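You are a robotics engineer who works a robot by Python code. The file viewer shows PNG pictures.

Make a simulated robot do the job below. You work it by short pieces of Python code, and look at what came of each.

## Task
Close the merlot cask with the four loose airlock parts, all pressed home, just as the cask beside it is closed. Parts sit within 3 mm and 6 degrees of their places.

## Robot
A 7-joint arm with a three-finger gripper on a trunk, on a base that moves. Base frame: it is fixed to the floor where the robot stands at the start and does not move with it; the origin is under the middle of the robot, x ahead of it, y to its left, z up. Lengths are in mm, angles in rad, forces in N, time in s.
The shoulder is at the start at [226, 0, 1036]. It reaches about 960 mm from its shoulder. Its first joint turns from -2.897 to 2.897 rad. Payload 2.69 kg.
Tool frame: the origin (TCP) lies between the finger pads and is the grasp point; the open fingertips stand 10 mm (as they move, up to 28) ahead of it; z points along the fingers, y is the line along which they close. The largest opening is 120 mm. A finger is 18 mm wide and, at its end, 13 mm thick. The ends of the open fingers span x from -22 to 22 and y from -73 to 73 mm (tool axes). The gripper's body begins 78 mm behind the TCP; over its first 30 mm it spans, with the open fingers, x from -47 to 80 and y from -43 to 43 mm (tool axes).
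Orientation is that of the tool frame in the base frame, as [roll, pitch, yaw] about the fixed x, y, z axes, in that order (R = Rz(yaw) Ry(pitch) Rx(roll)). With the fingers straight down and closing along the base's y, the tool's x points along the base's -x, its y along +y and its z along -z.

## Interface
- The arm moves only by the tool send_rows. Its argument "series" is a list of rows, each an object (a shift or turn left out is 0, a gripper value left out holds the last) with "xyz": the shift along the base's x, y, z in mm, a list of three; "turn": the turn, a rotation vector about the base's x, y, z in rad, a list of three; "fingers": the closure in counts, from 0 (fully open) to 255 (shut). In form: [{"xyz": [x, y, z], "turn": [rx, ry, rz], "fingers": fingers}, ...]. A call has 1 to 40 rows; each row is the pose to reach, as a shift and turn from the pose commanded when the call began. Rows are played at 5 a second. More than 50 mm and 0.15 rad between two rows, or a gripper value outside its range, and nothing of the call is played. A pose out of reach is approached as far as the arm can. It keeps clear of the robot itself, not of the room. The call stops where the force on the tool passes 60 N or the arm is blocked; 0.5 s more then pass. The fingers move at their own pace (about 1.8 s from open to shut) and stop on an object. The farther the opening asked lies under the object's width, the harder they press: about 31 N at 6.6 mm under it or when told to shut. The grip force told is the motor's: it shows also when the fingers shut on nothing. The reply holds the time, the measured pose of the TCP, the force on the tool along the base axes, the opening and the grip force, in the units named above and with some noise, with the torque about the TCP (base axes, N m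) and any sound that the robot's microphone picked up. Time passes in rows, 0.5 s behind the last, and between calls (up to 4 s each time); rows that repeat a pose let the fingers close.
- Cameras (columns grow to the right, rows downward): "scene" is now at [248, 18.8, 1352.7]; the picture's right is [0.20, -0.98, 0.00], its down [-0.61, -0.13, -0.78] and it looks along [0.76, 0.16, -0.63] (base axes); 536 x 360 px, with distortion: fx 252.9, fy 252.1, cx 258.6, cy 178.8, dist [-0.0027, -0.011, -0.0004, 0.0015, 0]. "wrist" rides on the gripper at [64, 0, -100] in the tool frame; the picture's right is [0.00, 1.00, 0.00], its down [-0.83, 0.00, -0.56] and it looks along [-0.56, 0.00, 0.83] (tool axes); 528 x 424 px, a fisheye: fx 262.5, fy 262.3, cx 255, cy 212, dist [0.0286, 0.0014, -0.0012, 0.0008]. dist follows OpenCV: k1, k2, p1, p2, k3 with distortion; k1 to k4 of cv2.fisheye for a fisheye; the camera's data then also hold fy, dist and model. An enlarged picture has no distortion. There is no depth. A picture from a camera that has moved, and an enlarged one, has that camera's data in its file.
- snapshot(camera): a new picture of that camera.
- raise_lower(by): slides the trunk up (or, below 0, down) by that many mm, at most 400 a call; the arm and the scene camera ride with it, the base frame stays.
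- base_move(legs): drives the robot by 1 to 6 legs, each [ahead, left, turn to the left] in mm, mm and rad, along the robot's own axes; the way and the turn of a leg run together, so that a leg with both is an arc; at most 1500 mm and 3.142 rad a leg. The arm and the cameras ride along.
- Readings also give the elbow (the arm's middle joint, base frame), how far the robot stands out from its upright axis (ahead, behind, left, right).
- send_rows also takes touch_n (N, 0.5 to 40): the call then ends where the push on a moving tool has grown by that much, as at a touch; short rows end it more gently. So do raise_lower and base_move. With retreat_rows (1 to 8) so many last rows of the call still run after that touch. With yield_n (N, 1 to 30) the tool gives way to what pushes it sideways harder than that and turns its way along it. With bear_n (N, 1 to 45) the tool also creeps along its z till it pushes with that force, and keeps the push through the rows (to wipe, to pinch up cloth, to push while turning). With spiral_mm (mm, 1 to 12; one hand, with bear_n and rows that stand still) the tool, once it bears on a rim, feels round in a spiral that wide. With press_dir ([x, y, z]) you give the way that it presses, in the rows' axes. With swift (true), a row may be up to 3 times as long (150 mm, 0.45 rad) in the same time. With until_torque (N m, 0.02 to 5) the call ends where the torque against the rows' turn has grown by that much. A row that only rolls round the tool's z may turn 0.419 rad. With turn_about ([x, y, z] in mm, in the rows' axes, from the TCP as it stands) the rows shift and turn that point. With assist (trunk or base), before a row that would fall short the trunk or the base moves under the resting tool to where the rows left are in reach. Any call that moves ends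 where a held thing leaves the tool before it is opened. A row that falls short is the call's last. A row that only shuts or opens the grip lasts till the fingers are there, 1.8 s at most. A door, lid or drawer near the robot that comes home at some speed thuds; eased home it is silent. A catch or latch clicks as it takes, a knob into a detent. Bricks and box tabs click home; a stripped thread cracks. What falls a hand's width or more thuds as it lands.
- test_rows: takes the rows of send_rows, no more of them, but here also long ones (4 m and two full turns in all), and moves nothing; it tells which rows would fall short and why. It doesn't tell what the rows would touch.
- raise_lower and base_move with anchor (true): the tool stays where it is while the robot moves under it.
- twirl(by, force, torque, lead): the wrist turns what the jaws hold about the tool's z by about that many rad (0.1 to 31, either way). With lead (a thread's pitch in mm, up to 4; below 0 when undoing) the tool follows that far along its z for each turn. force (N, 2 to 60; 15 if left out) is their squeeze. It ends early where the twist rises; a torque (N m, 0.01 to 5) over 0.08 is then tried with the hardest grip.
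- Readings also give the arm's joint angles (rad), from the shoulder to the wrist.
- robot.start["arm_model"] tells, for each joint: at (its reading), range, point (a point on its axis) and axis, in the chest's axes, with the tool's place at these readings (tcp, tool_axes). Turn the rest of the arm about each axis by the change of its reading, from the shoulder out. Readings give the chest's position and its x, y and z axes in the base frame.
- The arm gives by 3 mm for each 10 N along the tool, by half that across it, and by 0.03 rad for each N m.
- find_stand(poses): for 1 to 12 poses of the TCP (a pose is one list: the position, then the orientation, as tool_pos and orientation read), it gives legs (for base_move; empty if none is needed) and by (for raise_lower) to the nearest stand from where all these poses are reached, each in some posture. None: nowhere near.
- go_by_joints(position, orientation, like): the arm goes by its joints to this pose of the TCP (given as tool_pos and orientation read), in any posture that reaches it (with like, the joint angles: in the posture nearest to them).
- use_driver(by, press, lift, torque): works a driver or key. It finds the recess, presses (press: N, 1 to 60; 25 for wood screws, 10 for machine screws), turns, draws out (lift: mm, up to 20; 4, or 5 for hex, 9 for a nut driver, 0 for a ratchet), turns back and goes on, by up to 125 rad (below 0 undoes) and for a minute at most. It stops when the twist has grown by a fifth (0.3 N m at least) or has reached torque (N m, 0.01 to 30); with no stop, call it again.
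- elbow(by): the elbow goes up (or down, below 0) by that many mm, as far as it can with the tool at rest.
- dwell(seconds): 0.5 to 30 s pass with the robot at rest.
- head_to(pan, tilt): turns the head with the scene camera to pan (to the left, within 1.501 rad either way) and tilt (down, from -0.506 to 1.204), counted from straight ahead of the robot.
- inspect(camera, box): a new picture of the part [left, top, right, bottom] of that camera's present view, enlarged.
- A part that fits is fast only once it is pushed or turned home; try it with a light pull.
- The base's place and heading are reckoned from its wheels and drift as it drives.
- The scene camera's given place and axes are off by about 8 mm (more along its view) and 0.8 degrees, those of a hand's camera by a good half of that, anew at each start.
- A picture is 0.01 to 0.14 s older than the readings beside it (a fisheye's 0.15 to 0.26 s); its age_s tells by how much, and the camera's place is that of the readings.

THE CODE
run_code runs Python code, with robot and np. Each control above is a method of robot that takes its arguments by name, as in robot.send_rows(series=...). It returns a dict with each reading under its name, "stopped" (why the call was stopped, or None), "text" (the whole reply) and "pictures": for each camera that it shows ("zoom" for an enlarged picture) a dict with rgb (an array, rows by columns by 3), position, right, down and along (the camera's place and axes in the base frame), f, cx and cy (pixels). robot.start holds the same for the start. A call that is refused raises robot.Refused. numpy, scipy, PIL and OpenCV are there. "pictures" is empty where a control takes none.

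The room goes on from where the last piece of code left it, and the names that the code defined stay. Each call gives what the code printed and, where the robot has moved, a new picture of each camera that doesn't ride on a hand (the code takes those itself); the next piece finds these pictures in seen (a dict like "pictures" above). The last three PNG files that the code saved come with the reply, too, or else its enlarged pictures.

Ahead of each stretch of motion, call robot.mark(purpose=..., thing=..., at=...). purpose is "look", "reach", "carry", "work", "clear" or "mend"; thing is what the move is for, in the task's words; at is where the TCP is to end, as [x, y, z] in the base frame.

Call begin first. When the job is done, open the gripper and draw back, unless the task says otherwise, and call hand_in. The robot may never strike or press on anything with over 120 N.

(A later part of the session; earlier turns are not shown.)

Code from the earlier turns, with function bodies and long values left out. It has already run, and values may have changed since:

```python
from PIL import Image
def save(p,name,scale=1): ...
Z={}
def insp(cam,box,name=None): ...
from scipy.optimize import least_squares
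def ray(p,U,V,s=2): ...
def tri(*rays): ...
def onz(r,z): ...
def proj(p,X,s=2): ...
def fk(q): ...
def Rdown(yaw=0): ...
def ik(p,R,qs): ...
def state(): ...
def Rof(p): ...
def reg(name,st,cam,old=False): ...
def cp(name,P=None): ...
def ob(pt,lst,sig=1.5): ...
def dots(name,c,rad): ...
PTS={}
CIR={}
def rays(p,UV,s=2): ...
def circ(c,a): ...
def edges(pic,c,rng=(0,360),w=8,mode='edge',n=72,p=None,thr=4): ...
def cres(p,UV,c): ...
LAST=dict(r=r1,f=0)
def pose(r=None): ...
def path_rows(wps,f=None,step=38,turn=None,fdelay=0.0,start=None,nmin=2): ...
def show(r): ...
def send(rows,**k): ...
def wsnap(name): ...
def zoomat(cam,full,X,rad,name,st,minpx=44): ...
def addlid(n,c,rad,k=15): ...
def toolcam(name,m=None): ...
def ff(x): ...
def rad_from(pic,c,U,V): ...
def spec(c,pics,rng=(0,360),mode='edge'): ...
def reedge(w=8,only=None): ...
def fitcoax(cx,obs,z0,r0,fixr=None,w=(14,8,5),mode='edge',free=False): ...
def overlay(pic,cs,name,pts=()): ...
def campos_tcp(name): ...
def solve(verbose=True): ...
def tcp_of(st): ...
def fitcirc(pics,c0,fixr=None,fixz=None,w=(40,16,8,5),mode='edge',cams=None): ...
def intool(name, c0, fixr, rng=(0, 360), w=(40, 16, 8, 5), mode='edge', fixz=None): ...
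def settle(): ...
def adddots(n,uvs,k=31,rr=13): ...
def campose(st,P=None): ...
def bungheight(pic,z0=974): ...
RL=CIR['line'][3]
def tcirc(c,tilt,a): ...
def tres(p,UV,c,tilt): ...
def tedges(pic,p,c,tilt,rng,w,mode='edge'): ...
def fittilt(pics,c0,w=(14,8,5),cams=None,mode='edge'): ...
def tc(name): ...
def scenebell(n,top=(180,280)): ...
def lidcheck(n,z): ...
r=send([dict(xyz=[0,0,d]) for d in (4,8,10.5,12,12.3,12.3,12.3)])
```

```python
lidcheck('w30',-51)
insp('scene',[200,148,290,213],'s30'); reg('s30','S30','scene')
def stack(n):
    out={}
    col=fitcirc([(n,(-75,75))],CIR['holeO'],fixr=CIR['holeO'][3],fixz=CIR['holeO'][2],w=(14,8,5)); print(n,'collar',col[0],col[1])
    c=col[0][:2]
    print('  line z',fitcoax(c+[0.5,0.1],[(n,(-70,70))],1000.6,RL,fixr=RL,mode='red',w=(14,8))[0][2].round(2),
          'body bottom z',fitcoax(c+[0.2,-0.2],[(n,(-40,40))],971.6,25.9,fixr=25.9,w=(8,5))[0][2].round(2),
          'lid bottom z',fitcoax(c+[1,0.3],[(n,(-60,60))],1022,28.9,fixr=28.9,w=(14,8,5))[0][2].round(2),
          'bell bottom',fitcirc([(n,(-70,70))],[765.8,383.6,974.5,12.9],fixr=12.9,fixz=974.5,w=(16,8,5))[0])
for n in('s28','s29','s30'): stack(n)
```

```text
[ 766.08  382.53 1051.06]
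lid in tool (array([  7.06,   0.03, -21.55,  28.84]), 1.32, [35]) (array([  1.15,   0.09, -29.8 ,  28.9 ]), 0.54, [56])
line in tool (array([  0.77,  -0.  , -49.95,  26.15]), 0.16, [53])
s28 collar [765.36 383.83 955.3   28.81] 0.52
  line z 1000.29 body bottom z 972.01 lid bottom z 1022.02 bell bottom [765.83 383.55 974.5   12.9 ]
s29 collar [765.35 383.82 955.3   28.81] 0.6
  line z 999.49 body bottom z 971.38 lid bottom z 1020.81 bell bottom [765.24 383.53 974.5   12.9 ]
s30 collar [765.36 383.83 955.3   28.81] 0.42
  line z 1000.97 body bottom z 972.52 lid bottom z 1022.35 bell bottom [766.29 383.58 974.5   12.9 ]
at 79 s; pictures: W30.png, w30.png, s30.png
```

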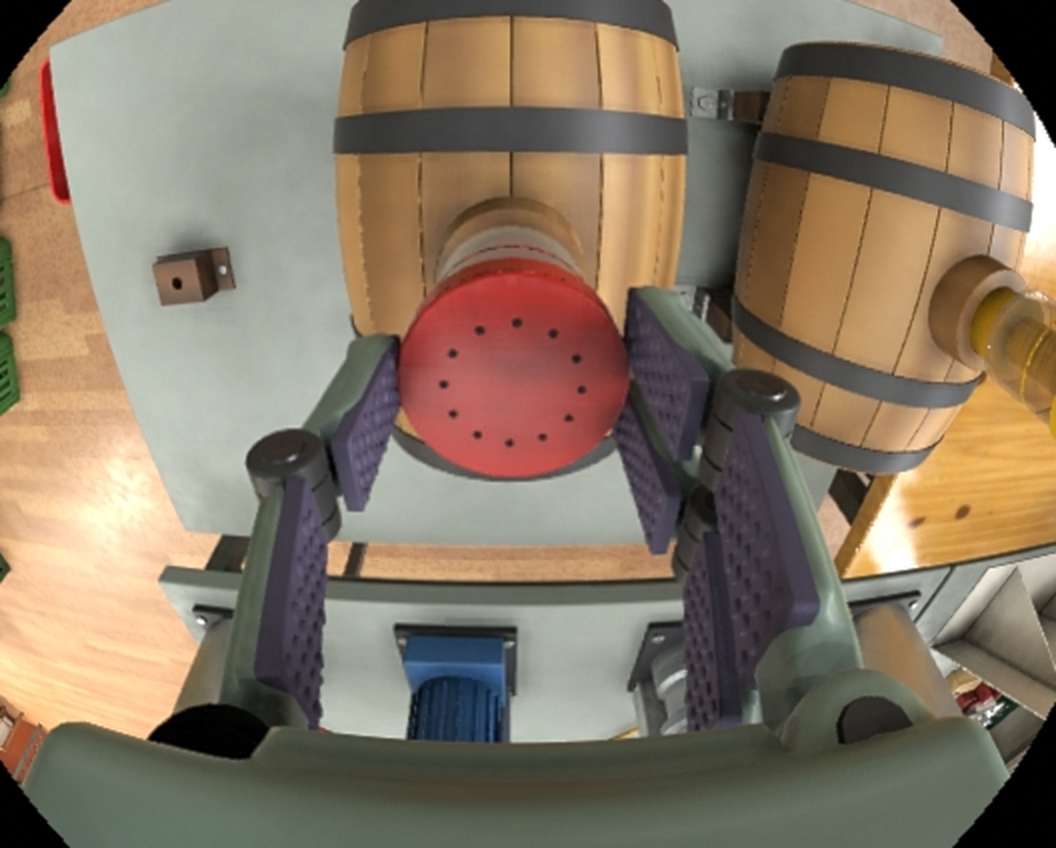

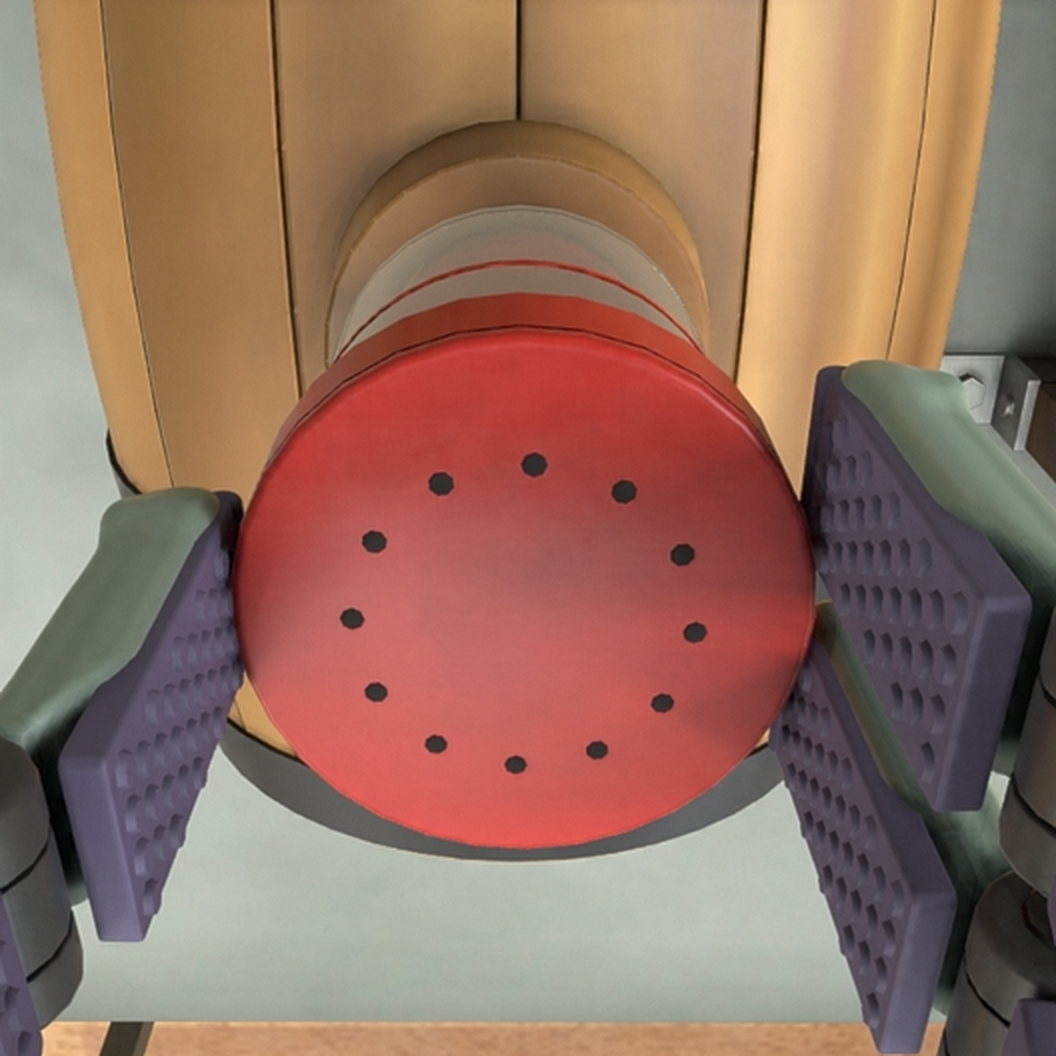

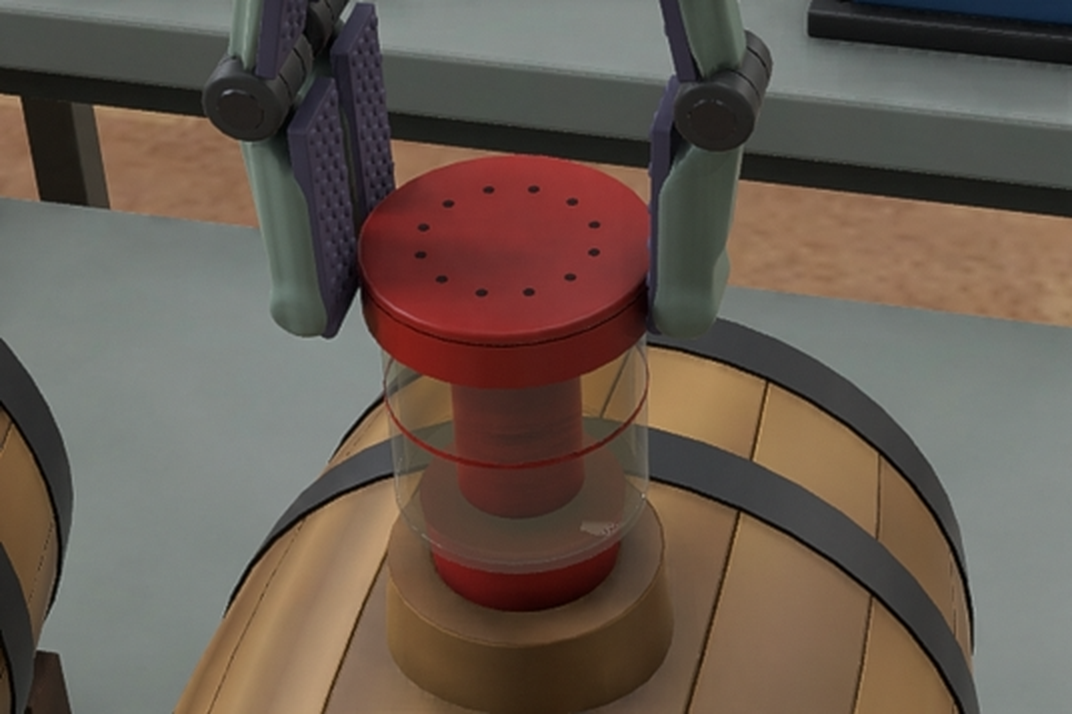

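```python
robot.mark(purpose='mend',thing='press the airlock home again',at=[766,383,1051])
r=send([dict(xyz=[-0.3,0,0])]*9,bear_n=22)
insp('scene',[200,148,290,213],'s31'); reg('s31','S31','scene'); stack('s31')
```

```text
t 81.4 pos [765.7, 383.4, 1050.5] ori [-3.138, 0.005, 3.14] F [1.6, -1.0, 21.5] T [-0.05, -0.07, 0.0] w 57.3 31.0 stop None
    mean force: [0.68, -0.71, 19.97] | joint angles: [0.7, 1.991, -1.239, 1.766, -1.087, 1.784, -1.944] | elbow: [608.3, 71.2, 1192.4] | joints allow a turn about the tool's z of: [5.061, -1.047] | chest position: [238.7, 253.0, 1035.1]
s31 collar [765.37 383.86 955.3   28.81] 0.51
  line z 999.93 body bottom z 971.69 lid bottom z 1021.22 bell bottom [765.53 383.57 974.5   12.9 ]
at 81 s; pictures: scene, s31.png
```

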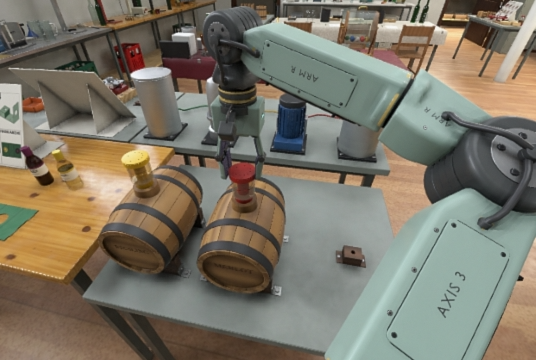

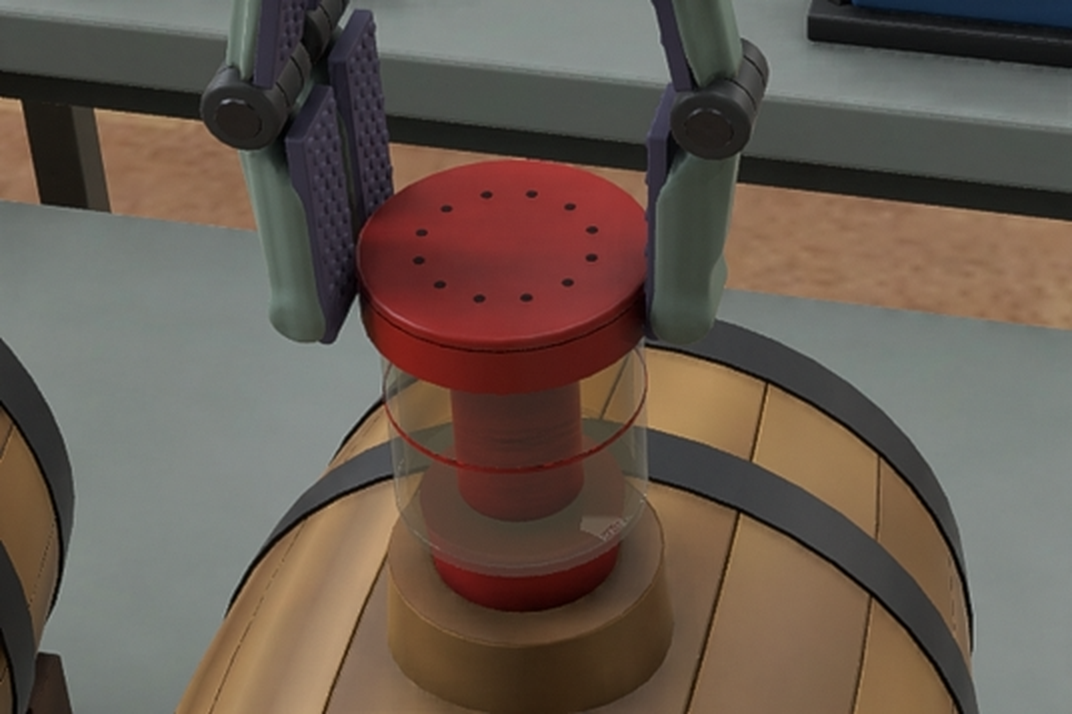

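```python
def bungfit(n):
    col=fitcirc([(n,(-75,75))],CIR['holeO'],fixr=CIR['holeO'][3],fixz=CIR['holeO'][2],w=(14,8,5))[0]
    p=cp(n); c=np.r_[col[:2]+[0.2,-0.6],972.5]; tilt=np.radians([0,1.7])
    for w in (10,6,4):
        e=np.vstack([tedges(n,p,np.r_[c,21.17],tilt,rng,w) for rng in[(-35,35),(60,130),(230,300)]])
        s=least_squares(lambda x:tres(p,e,np.r_[c[0],x,21.17],tilt),c[1:],loss='soft_l1',f_scale=0.5); c[1:]=s.x
    return c-np.r_[col[:2],955.3],np.median(np.abs(s.fun)).round(2),len(e)
for n in('s9','s13','s23','s28','s29','s30','s31'): print(n,bungfit(n))
ims=[Image.fromarray(Z[n]['rgb'][220:330,185:345]).resize((640,440),Image.BICUBIC) for n in('s28','s29','s30','s31')]
o=Image.new('RGB',(1280,880))
for i,m in enumerate(ims): o.paste(m,((i%2)*640,(i//2)*440))
o.save('cmp.png')
for n in('s23','s28','s29','s30','s31'):
    print(n,fittilt([(n,(-100,100))],[765.8,383.5,1000.5,RL],mode='red',w=(14,8)))
```

```text
s9 (array([ 0.2 , -0.62, 17.18]), np.float64(0.22), 207)
s13 (array([ 0.2 , -0.38, 15.85]), np.float64(1.21), 159)
s23 (array([ 0.2 , -0.51, 14.15]), np.float64(0.74), 176)
s28 (array([ 0.2 , -0.55, 16.2 ]), np.float64(0.87), 103)
s29 (array([ 0.2 , -0.44, 15.9 ]), np.float64(0.77), 108)
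s30 (array([ 0.2 , -0.74, 14.52]), np.float64(0.75), 163)
s31 (array([ 0.2 , -0.52, 15.97]), np.float64(1.06), 114)
s23 (array([ 765.72,  383.38, 1000.62]), array([-0.85,  0.16]), 0.18)
s28 (array([ 758.07,  380.63, 1008.61]), array([-1.45, -2.15]), 0.17)
s29 (array([ 764.38,  383.09, 1000.95]), array([-0.88, -0.17]), 0.19)
s30 (array([ 759.69,  380.97, 1007.22]), array([-1.66, -0.79]), 0.33)
s31 (array([ 758.91,  381.14, 1007.21]), array([-1.45, -1.67]), 0.22)
at 81 s; pictures: cmp.png
```

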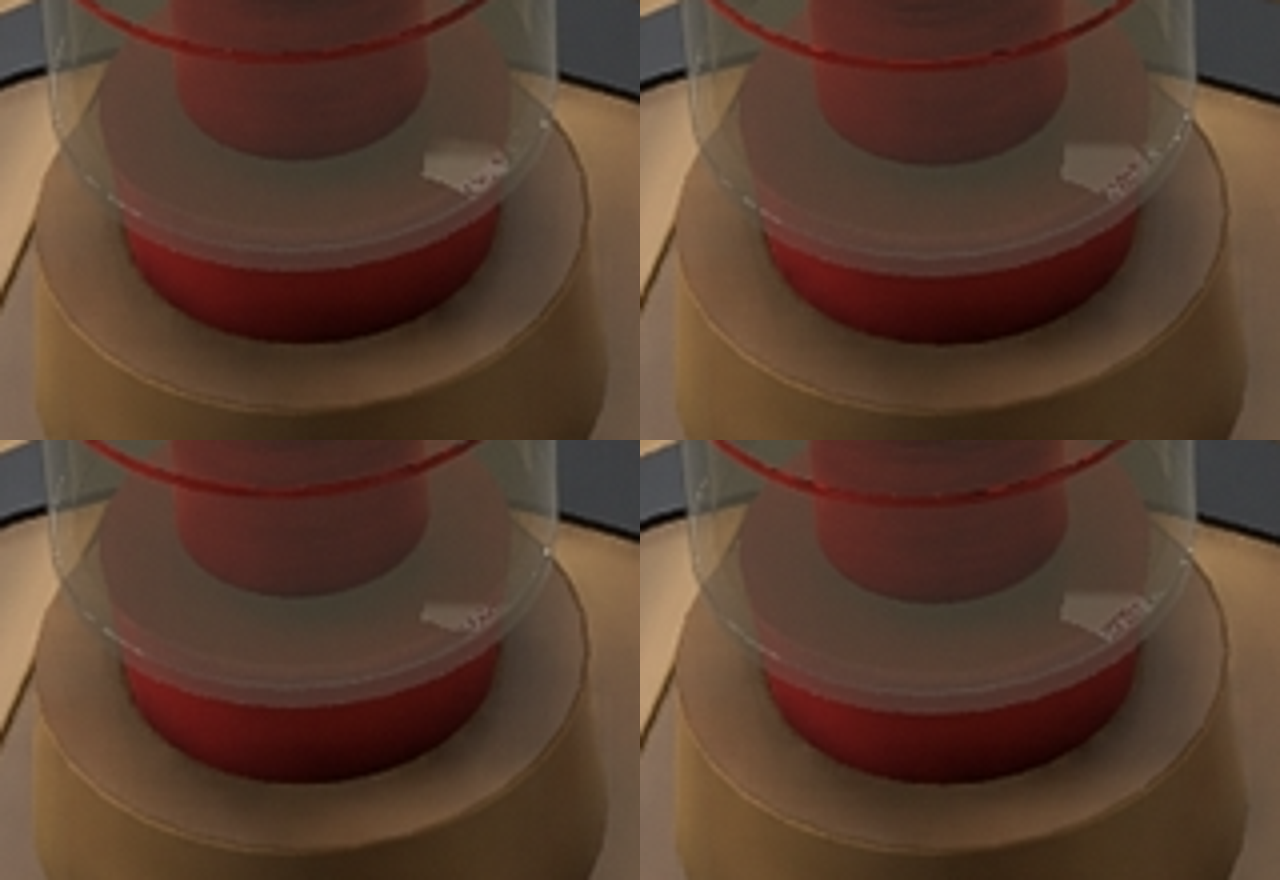

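```python
r=send([dict(xyz=[0,0,0])]*8,bear_n=35)
insp('scene',[200,148,290,213],'s32'); reg('s32','S32','scene'); stack('s32')
```

```text
t 83.4 pos [765.9, 384.0, 1032.9] ori [3.14, 0.005, -3.139] F [2.2, 0.7, 23.7] T [0.02, -0.04, 0.06] w 56.6 30.5 stop None
    mean force: [0.46, -0.53, 23.7] | joint angles: [0.707, 1.965, -1.258, 1.799, -1.11, 1.759, -1.937] | elbow: [611.3, 67.9, 1183.0] | joints allow a turn about the tool's z of: [5.061, -1.047] | chest position: [238.6, 253.0, 1035.1]
s32 collar [765.36 383.84 955.3   28.81] 0.51
  line z 999.08 body bottom z 971.14 lid bottom z 1020.26 bell bottom [765.06 383.43 974.5   12.9 ]
at 83 s; pictures: scene, s32.png
```

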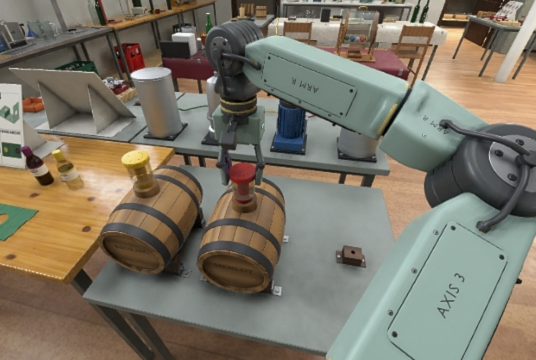

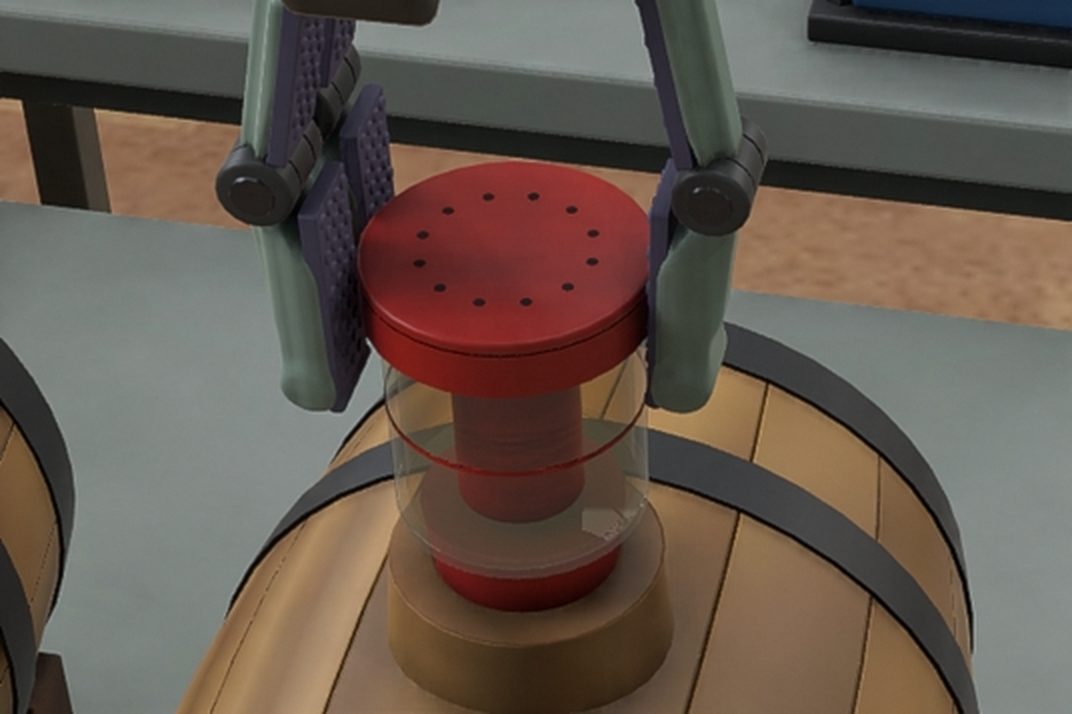

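```python
r=send([dict(xyz=[0,0,d]) for d in (3,6,8,8.6,8.6,8.6)])
r=robot.dwell(seconds=0.5); LAST['r']=r; show(r)
```

```text
t 84.7 pos [767.1, 384.3, 1034.2] ori [-3.138, -0.003, -3.141] F [-1.4, -1.4, 5.9] T [0.04, -0.01, 0.01] w 56.6 30.5 stop None
    mean force: [-1.64, -0.99, 4.9] | joint angles: [0.702, 1.969, -1.26, 1.791, -1.105, 1.766, -1.937] | elbow: [616.9, 71.6, 1182.6] | joints allow a turn about the tool's z of: [5.061, -1.047] | chest position: [239.3, 252.9, 1035.8]
t 85.2 pos [767.1, 384.3, 1034.2] ori [-3.138, -0.003, -3.141] F [-1.1, -1.4, 6.0] T [-0.03, 0.02, -0.01] w 56.6 30.9 stop None
    mean force: [-1.62, -0.67, 5.59] | joint angles: [0.702, 1.969, -1.26, 1.791, -1.105, 1.766, -1.937] | elbow: [616.9, 71.6, 1182.6] | chest position: [239.3, 252.9, 1035.8]
at 85 s; pictures: scene
```

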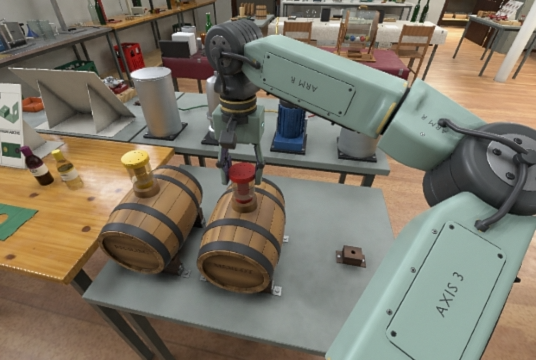

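```python
r=send([dict(xyz=[-0.2,-0.1,0.8]),dict(xyz=[-0.4,-0.15,1.6]),dict(xyz=[-0.4,-0.15,1.6],turn=[0,0,0.004]),dict(xyz=[-0.4,-0.15,1.6],turn=[0,0,0.008])])
tw=0.008
while tw<0.045 and abs(r['ft_torque'][2])<0.12 and 'pop' not in r['text']:
    r=send([dict(turn=[0,0,0.004]),dict(turn=[0,0,0.008])]); tw+=0.008
print(tw)
```

```text
t 86.2 pos [765.9, 383.4, 1034.2] ori [-3.141, -0.001, -3.135] F [1.7, 0.6, 2.0] T [0.0, -0.01, 0.01] w 56.6 31.5 stop None
    joint angles: [0.705, 1.967, -1.257, 1.798, -1.105, 1.765, -1.943] | elbow: [612.3, 68.0, 1186.0] | joints allow a turn about the tool's z of: [5.061, -1.047] | chest position: [239.7, 252.9, 1035.8]
t 86.7 pos [766.0, 382.2, 1033.4] ori [-3.139, -0.003, -3.125] F [0.3, 0.6, 2.8] T [0.01, -0.02, 0.0] w 56.6 31.2 stop None
    joint angles: [0.707, 1.965, -1.255, 1.798, -1.107, 1.766, -1.953] | elbow: [613.6, 67.0, 1184.7] | joints allow a turn about the tool's z of: [5.061, -1.047] | chest position: [239.6, 253.0, 1035.8]
t 87.3 pos [765.9, 382.1, 1033.4] ori [-3.14, -0.002, -3.116] F [0.3, 0.9, 3.3] T [-0.01, 0.0, -0.02] w 56.6 31.1 stop None
    joint angles: [0.707, 1.963, -1.253, 1.798, -1.107, 1.768, -1.96] | elbow: [613.6, 67.0, 1184.7] | joints allow a turn about the tool's z of: [5.061, -1.047] | chest position: [239.6, 252.9, 1035.8]
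t 87.9 pos [765.8, 381.9, 1033.4] ori [-3.139, -0.002, -3.105] F [-1.0, -0.7, 0.1] T [-0.03, -0.03, 0.0] w 56.6 31.5 stop None
    joint angles: [0.707, 1.963, -1.253, 1.798, -1.108, 1.77, -1.967] | elbow: [614.8, 62.7, 1184.2] | joints allow a turn about the tool's z of: [5.061, -1.047] | chest position: [239.7, 252.9, 1035.7]
t 88.4 pos [765.8, 382.1, 1033.4] ori [-3.14, 0.0, -3.101] F [1.3, 0.4, 3.1] T [-0.01, -0.02, 0.0] w 56.6 31.3 stop None
    joint angles: [0.705, 1.962, -1.251, 1.799, -1.108, 1.77, -1.974] | elbow: [614.8, 62.7, 1184.2] | joints allow a turn about the tool's z of: [5.061, -1.047] | chest position: [239.6, 252.9, 1035.8]
t 88.9 pos [765.7, 382.1, 1033.4] ori [-3.14, -0.003, -3.097] F [-0.4, -0.2, 3.1] T [0.01, 0.03, -0.04] w 56.6 31.3 stop None
    joint angles: [0.705, 1.962, -1.251, 1.799, -1.11, 1.772, -1.976] | elbow: [614.8, 62.7, 1184.2] | joints allow a turn about the tool's z of: [5.061, -1.047] | chest position: [239.6, 252.9, 1035.8]
0.048
at 89 s; pictures: scene
```

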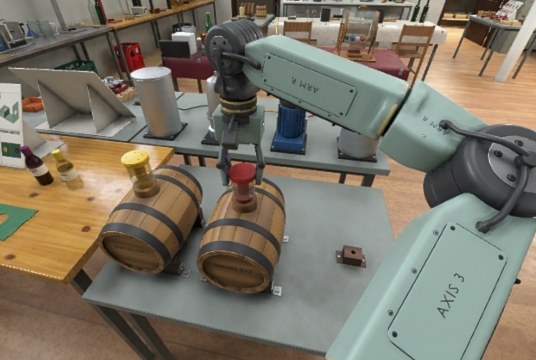

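```python
def meanF(r):
    import re
    m=re.search(r'mean force: \[(.*?)\]',r['text']); return np.array([float(v) for v in m.group(1).split(',')]) if m else np.array(r['contact_force'])
tot=0; d=1.4
while tot<7:
    r=send([dict(xyz=[0,0,d])]*3); tot+=d
    F=0.5*(meanF(r)[2]+r['contact_force'][2])
    if F<-2.3 or 'pop' in r['text']: break
    d=float(np.clip((F+2.8)*0.38,0.4,1.2))
print(tot)
insp('scene',[200,148,290,213],'s33'); reg('s33','S33','scene'); stack('s33')
```

```text
t 89.7 pos [766.0, 383.0, 1033.9] ori [-3.141, -0.001, -3.089] F [0.1, -0.4, 0.2] T [-0.03, 0.02, 0.0] w 56.6 30.3 stop None
    mean force: [-0.2, -0.17, 0.05] | joint angles: [0.703, 1.96, -1.251, 1.794, -1.11, 1.773, -1.986] | elbow: [611.4, 70.1, 1181.5] | joints allow a turn about the tool's z of: [5.061, -1.047] | chest position: [239.7, 252.9, 1035.7]
t 90.3 pos [767.6, 382.7, 1034.9] ori [-3.141, -0.001, -3.089] F [0.9, -0.4, -0.7] T [-0.01, 0.01, 0.01] w 56.6 30.3 stop None
    mean force: [-0.12, -0.38, 0.21] | joint angles: [0.702, 1.962, -1.251, 1.792, -1.11, 1.775, -1.988] | elbow: [613.2, 66.7, 1183.4] | joints allow a turn about the tool's z of: [5.061, -1.047] | chest position: [239.7, 253.0, 1035.8]
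t 91.0 pos [765.6, 383.1, 1036.2] ori [-3.141, -0.001, -3.089] F [0.0, 0.1, -0.9] T [0.0, 0.02, 0.01] w 56.6 31.1 stop None
    mean force: [-0.25, -0.27, -0.02] | joint angles: [0.703, 1.963, -1.248, 1.794, -1.107, 1.777, -1.984] | elbow: [613.2, 66.7, 1183.4] | joints allow a turn about the tool's z of: [5.061, -1.047] | chest position: [239.7, 252.9, 1035.8]
t 91.7 pos [766.2, 382.2, 1037.9] ori [-3.141, -0.001, -3.089] F [0.2, -0.6, -0.1] T [0.01, 0.0, -0.02] w 56.6 30.8 stop None
    mean force: [-0.22, 0.13, 0.11] | joint angles: [0.702, 1.965, -1.246, 1.791, -1.105, 1.778, -1.986] | elbow: [614.4, 67.6, 1183.7] | joints allow a turn about the tool's z of: [5.061, -1.047] | chest position: [239.7, 253.0, 1035.8]
t 92.4 pos [765.2, 382.3, 1038.6] ori [-3.141, -0.001, -3.089] F [0.1, 0.6, -1.0] T [-0.02, 0.05, -0.01] w 56.6 30.8 stop None
    mean force: [0.07, 0.28, -0.23] | joint angles: [0.703, 1.965, -1.244, 1.791, -1.105, 1.78, -1.988] | elbow: [614.4, 67.6, 1183.7] | joints allow a turn about the tool's z of: [5.061, -1.047] | chest position: [239.7, 253.0, 1035.8]
t 93.1 pos [766.3, 383.0, 1039.9] ori [-3.141, -0.001, -3.089] F [0.3, 0.1, 0.2] T [0.01, -0.02, -0.01] w 56.6 30.9 stop None
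    mean force: [0.64, -0.06, -0.64] | joint angles: [0.703, 1.965, -1.243, 1.787, -1.103, 1.782, -1.988] | elbow: [614.4, 67.6, 1183.7] | joints allow a turn about the tool's z of: [5.061, -1.047] | chest position: [239.7, 252.9, 1035.8]
t 93.8 pos [766.4, 383.0, 1039.9] ori [-3.141, -0.001, -3.089] F [0.5, 0.2, 0.6] T [-0.02, -0.01, -0.01] w 56.6 30.6 stop None
    mean force: [-0.04, 0.23, 0.22] | joint angles: [0.703, 1.967, -1.243, 1.787, -1.103, 1.782, -1.988] | elbow: [610.1, 67.8, 1185.6] | joints allow a turn about the tool's z of: [5.061, -1.047] | chest position: [239.7, 253.0, 1035.8]
7.248199999999999
s33 collar [765.41 383.85 955.3   28.81] 0.4
  line z 999.71 body bottom z 971.57 lid bottom z 1025.55 bell bottom [765.49 383.61 974.5   12.9 ]
at 94 s; pictures: scene, s33.png
```

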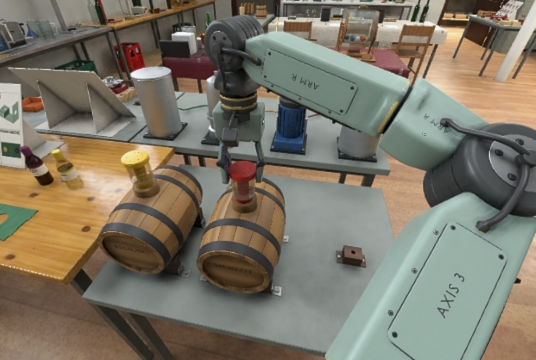

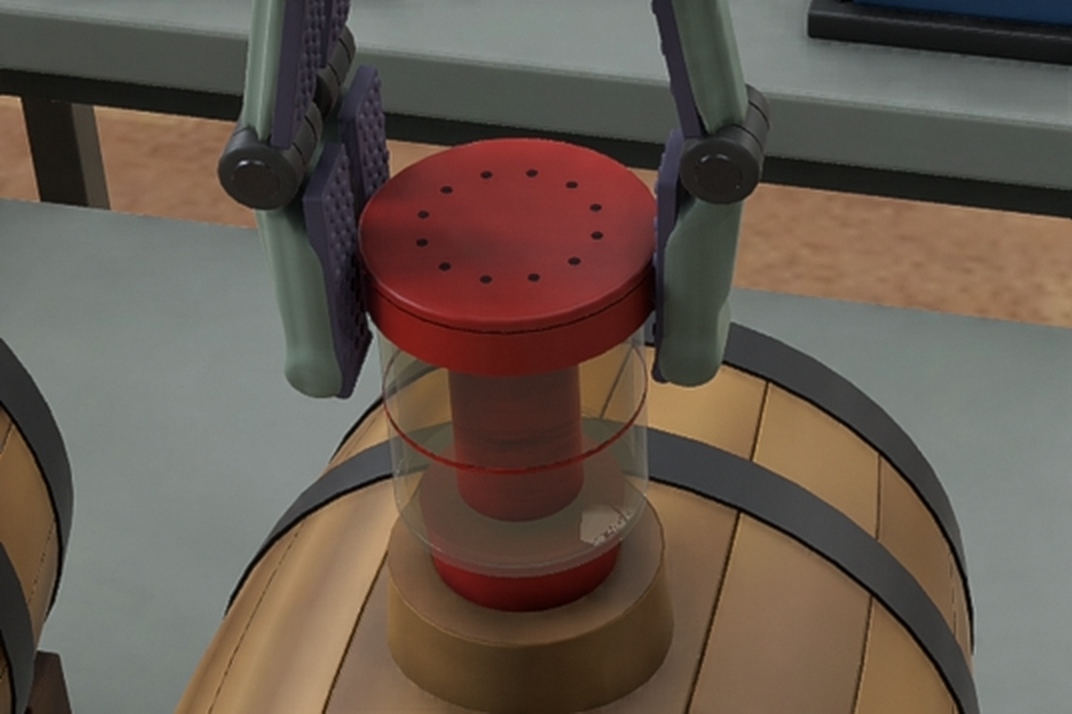

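```python
r=send([dict(xyz=[0,0,0])]*10,bear_n=20)
insp('scene',[200,148,290,213],'s34'); reg('s34','S34','scene'); stack('s34')
```

```text
t 96.0 pos [764.6, 381.8, 1033.1] ori [-3.138, 0.006, -3.088] F [2.7, 0.0, 20.9] T [-0.04, -0.03, 0.01] w 56.6 31.0 stop None
    mean force: [0.23, -0.7, 16.26] | joint angles: [0.705, 1.957, -1.25, 1.801, -1.117, 1.772, -1.983] | elbow: [611.9, 67.2, 1183.6] | joints allow a turn about the tool's z of: [5.061, -1.047] | chest position: [238.8, 252.7, 1036.0] | heard: snap
s34 collar [765.46 383.79 955.3   28.81] 0.49
  line z 999.07 body bottom z 971.12 lid bottom z 1019.42 bell bottom [765.15 383.48 974.5   12.9 ]
at 96 s; pictures: scene, s34.png
```

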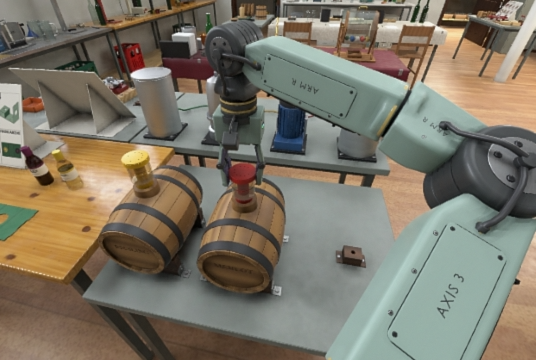

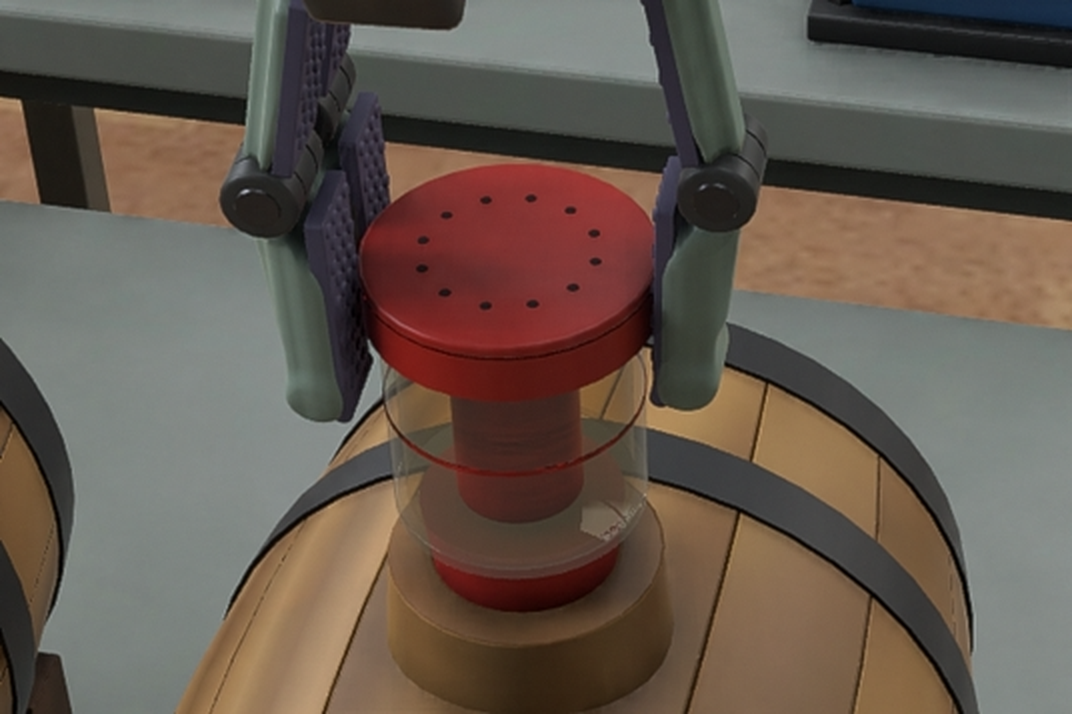

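```python
robot.mark(purpose='clear',thing='lid',at=[680,320,1115])
r=send([dict(xyz=[0,0,3]),dict(xyz=[0,0,5.5]),dict(xyz=[0,0,5.5],fingers=80)])
if r['grip_width']>70 and 'pop' not in r['text']:
    p0=pose()[0]
    rows=path_rows([p0+[0,0,62],[680,320,1115]],step=40,f=0,turn=[0,0,-0.05])
    print(robot.test_rows(series=rows)['text'])
    send(rows); settle()
    W35=wsnap('W35')
    insp('scene',[200,148,290,213],'s35'); reg('s35','S35','scene'); stack('s35')
    insp('scene',[95,143,185,203],'s35r'); reg('s35r','S35','scene')
```

```text
t 97.1 pos [767.4, 382.5, 1030.7] ori [-3.138, -0.006, -3.088] F [-0.5, 0.2, -0.3] T [-0.02, -0.03, 0.0] w 82.6 0.1 stop None
    joint angles: [0.703, 1.955, -1.253, 1.796, -1.112, 1.777, -1.986] | elbow: [615.4, 67.1, 1179.7] | joints allow a turn about the tool's z of: [5.061, -1.047] | chest position: [239.7, 253.0, 1035.7]
every row is in reach
t 98.7 pos [680.0, 317.4, 1113.1] ori [-3.139, 0.002, 3.141] F [-1.0, 0.2, -0.1] T [0.03, 0.0, 0.01] w 119.7 0.2 stop None
    joint angles: [0.96, 2.018, -0.962, 1.937, -0.902, 1.908, -1.897] | elbow: [545.3, 11.7, 1212.1] | joints allow a turn about the tool's z of: [4.887, -1.047] | chest position: [239.5, 252.7, 1035.8]
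t 99.2 pos [680.1, 317.5, 1112.9] ori [-3.135, -0.003, 3.14] F [0.0, -0.6, -0.3] T [-0.04, 0.01, 0.0] w 119.7 0.1 stop None
    mean force: [-0.07, 0.2, 0.17] | joint angles: [0.956, 2.019, -0.965, 1.934, -0.901, 1.909, -1.899] | elbow: [545.3, 11.9, 1207.9] | chest position: [239.6, 252.9, 1035.8]
s35 collar [765.37 383.71 955.3   28.81] 0.49
  line z 999.26 body bottom z 971.25 lid bottom z 1020.27 bell bottom [765.19 383.34 974.5   12.9 ]
at 99 s; pictures: scene, W35.png, s35.png, s35r.png
```

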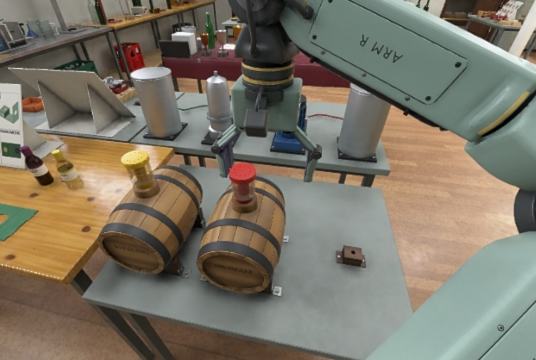

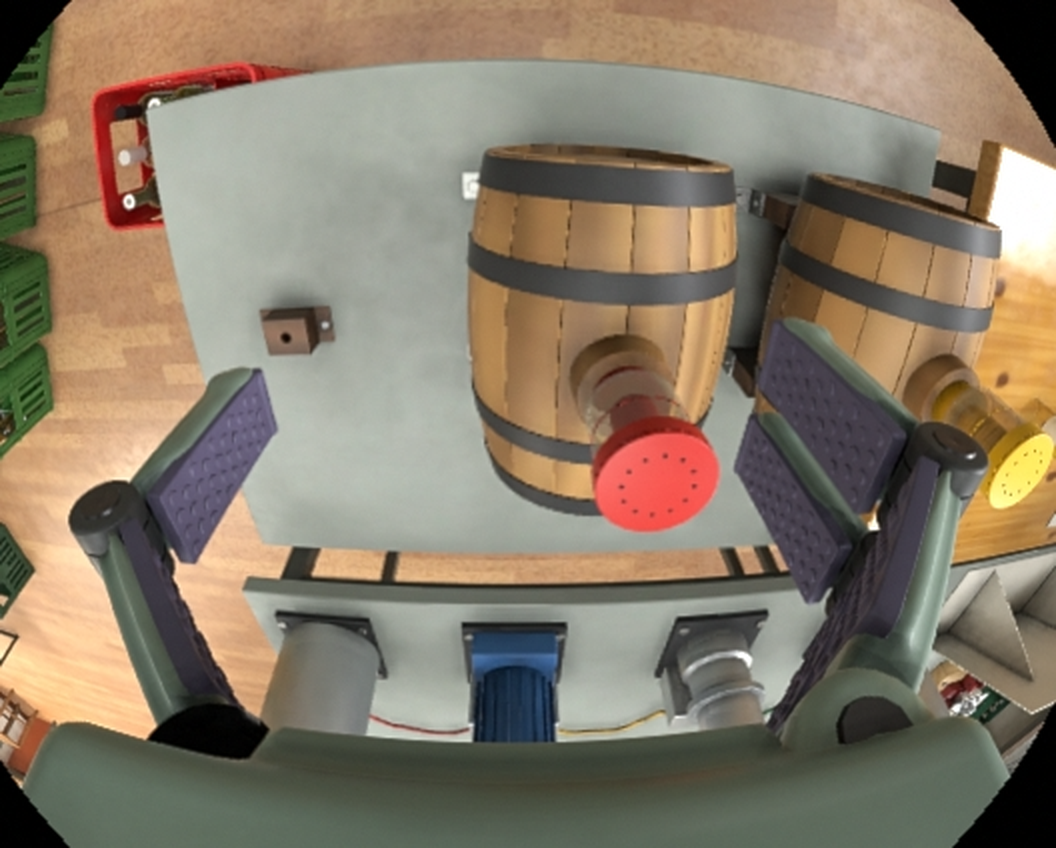

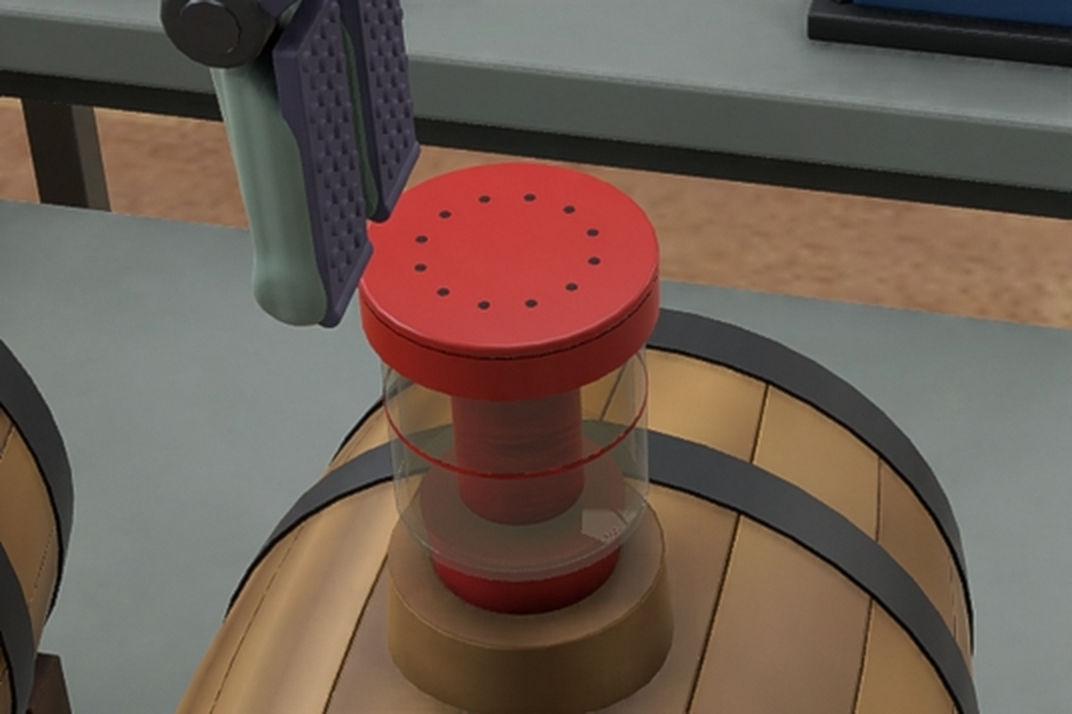

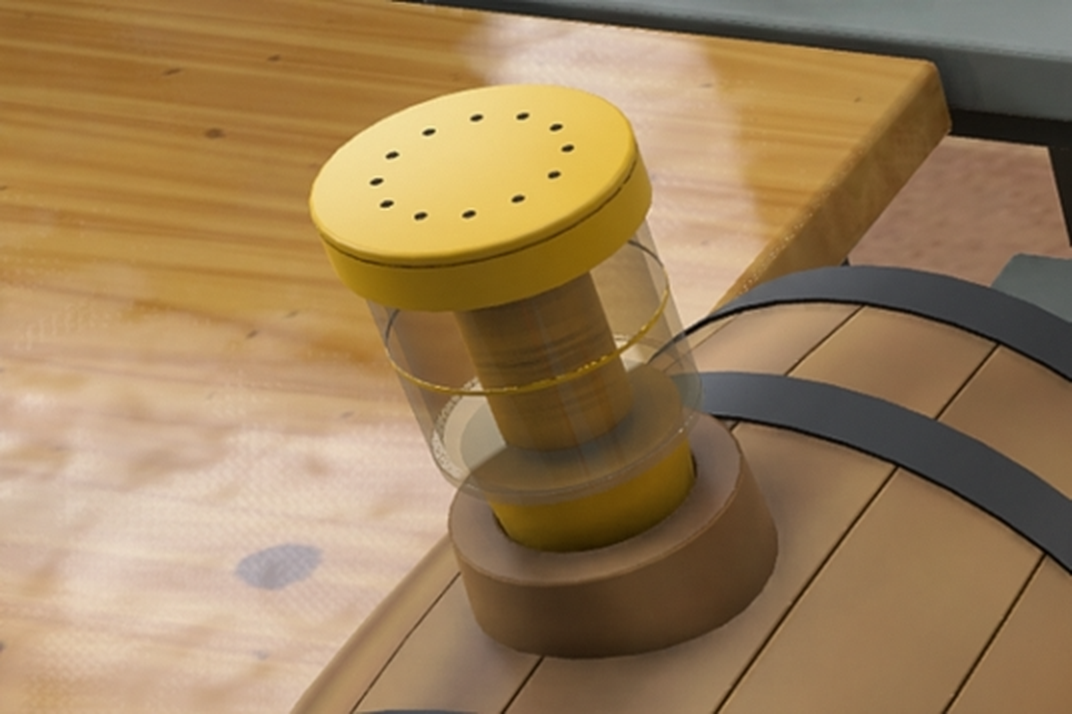

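```python
zoomat('wrist',W35,[765,383.5,1000],52,'w35','W35')
zoomat('wrist',W35,[765,634,1000],60,'w35r','W35')
zoomat('wrist',W35,[816,93,730],50,'w35s','W35')
print(proj(cp('w35s'),PTS['screwL']))
```

```text
[[758.16 581.17]]
at 99 s; pictures: w35.png, w35r.png, w35s.png
```

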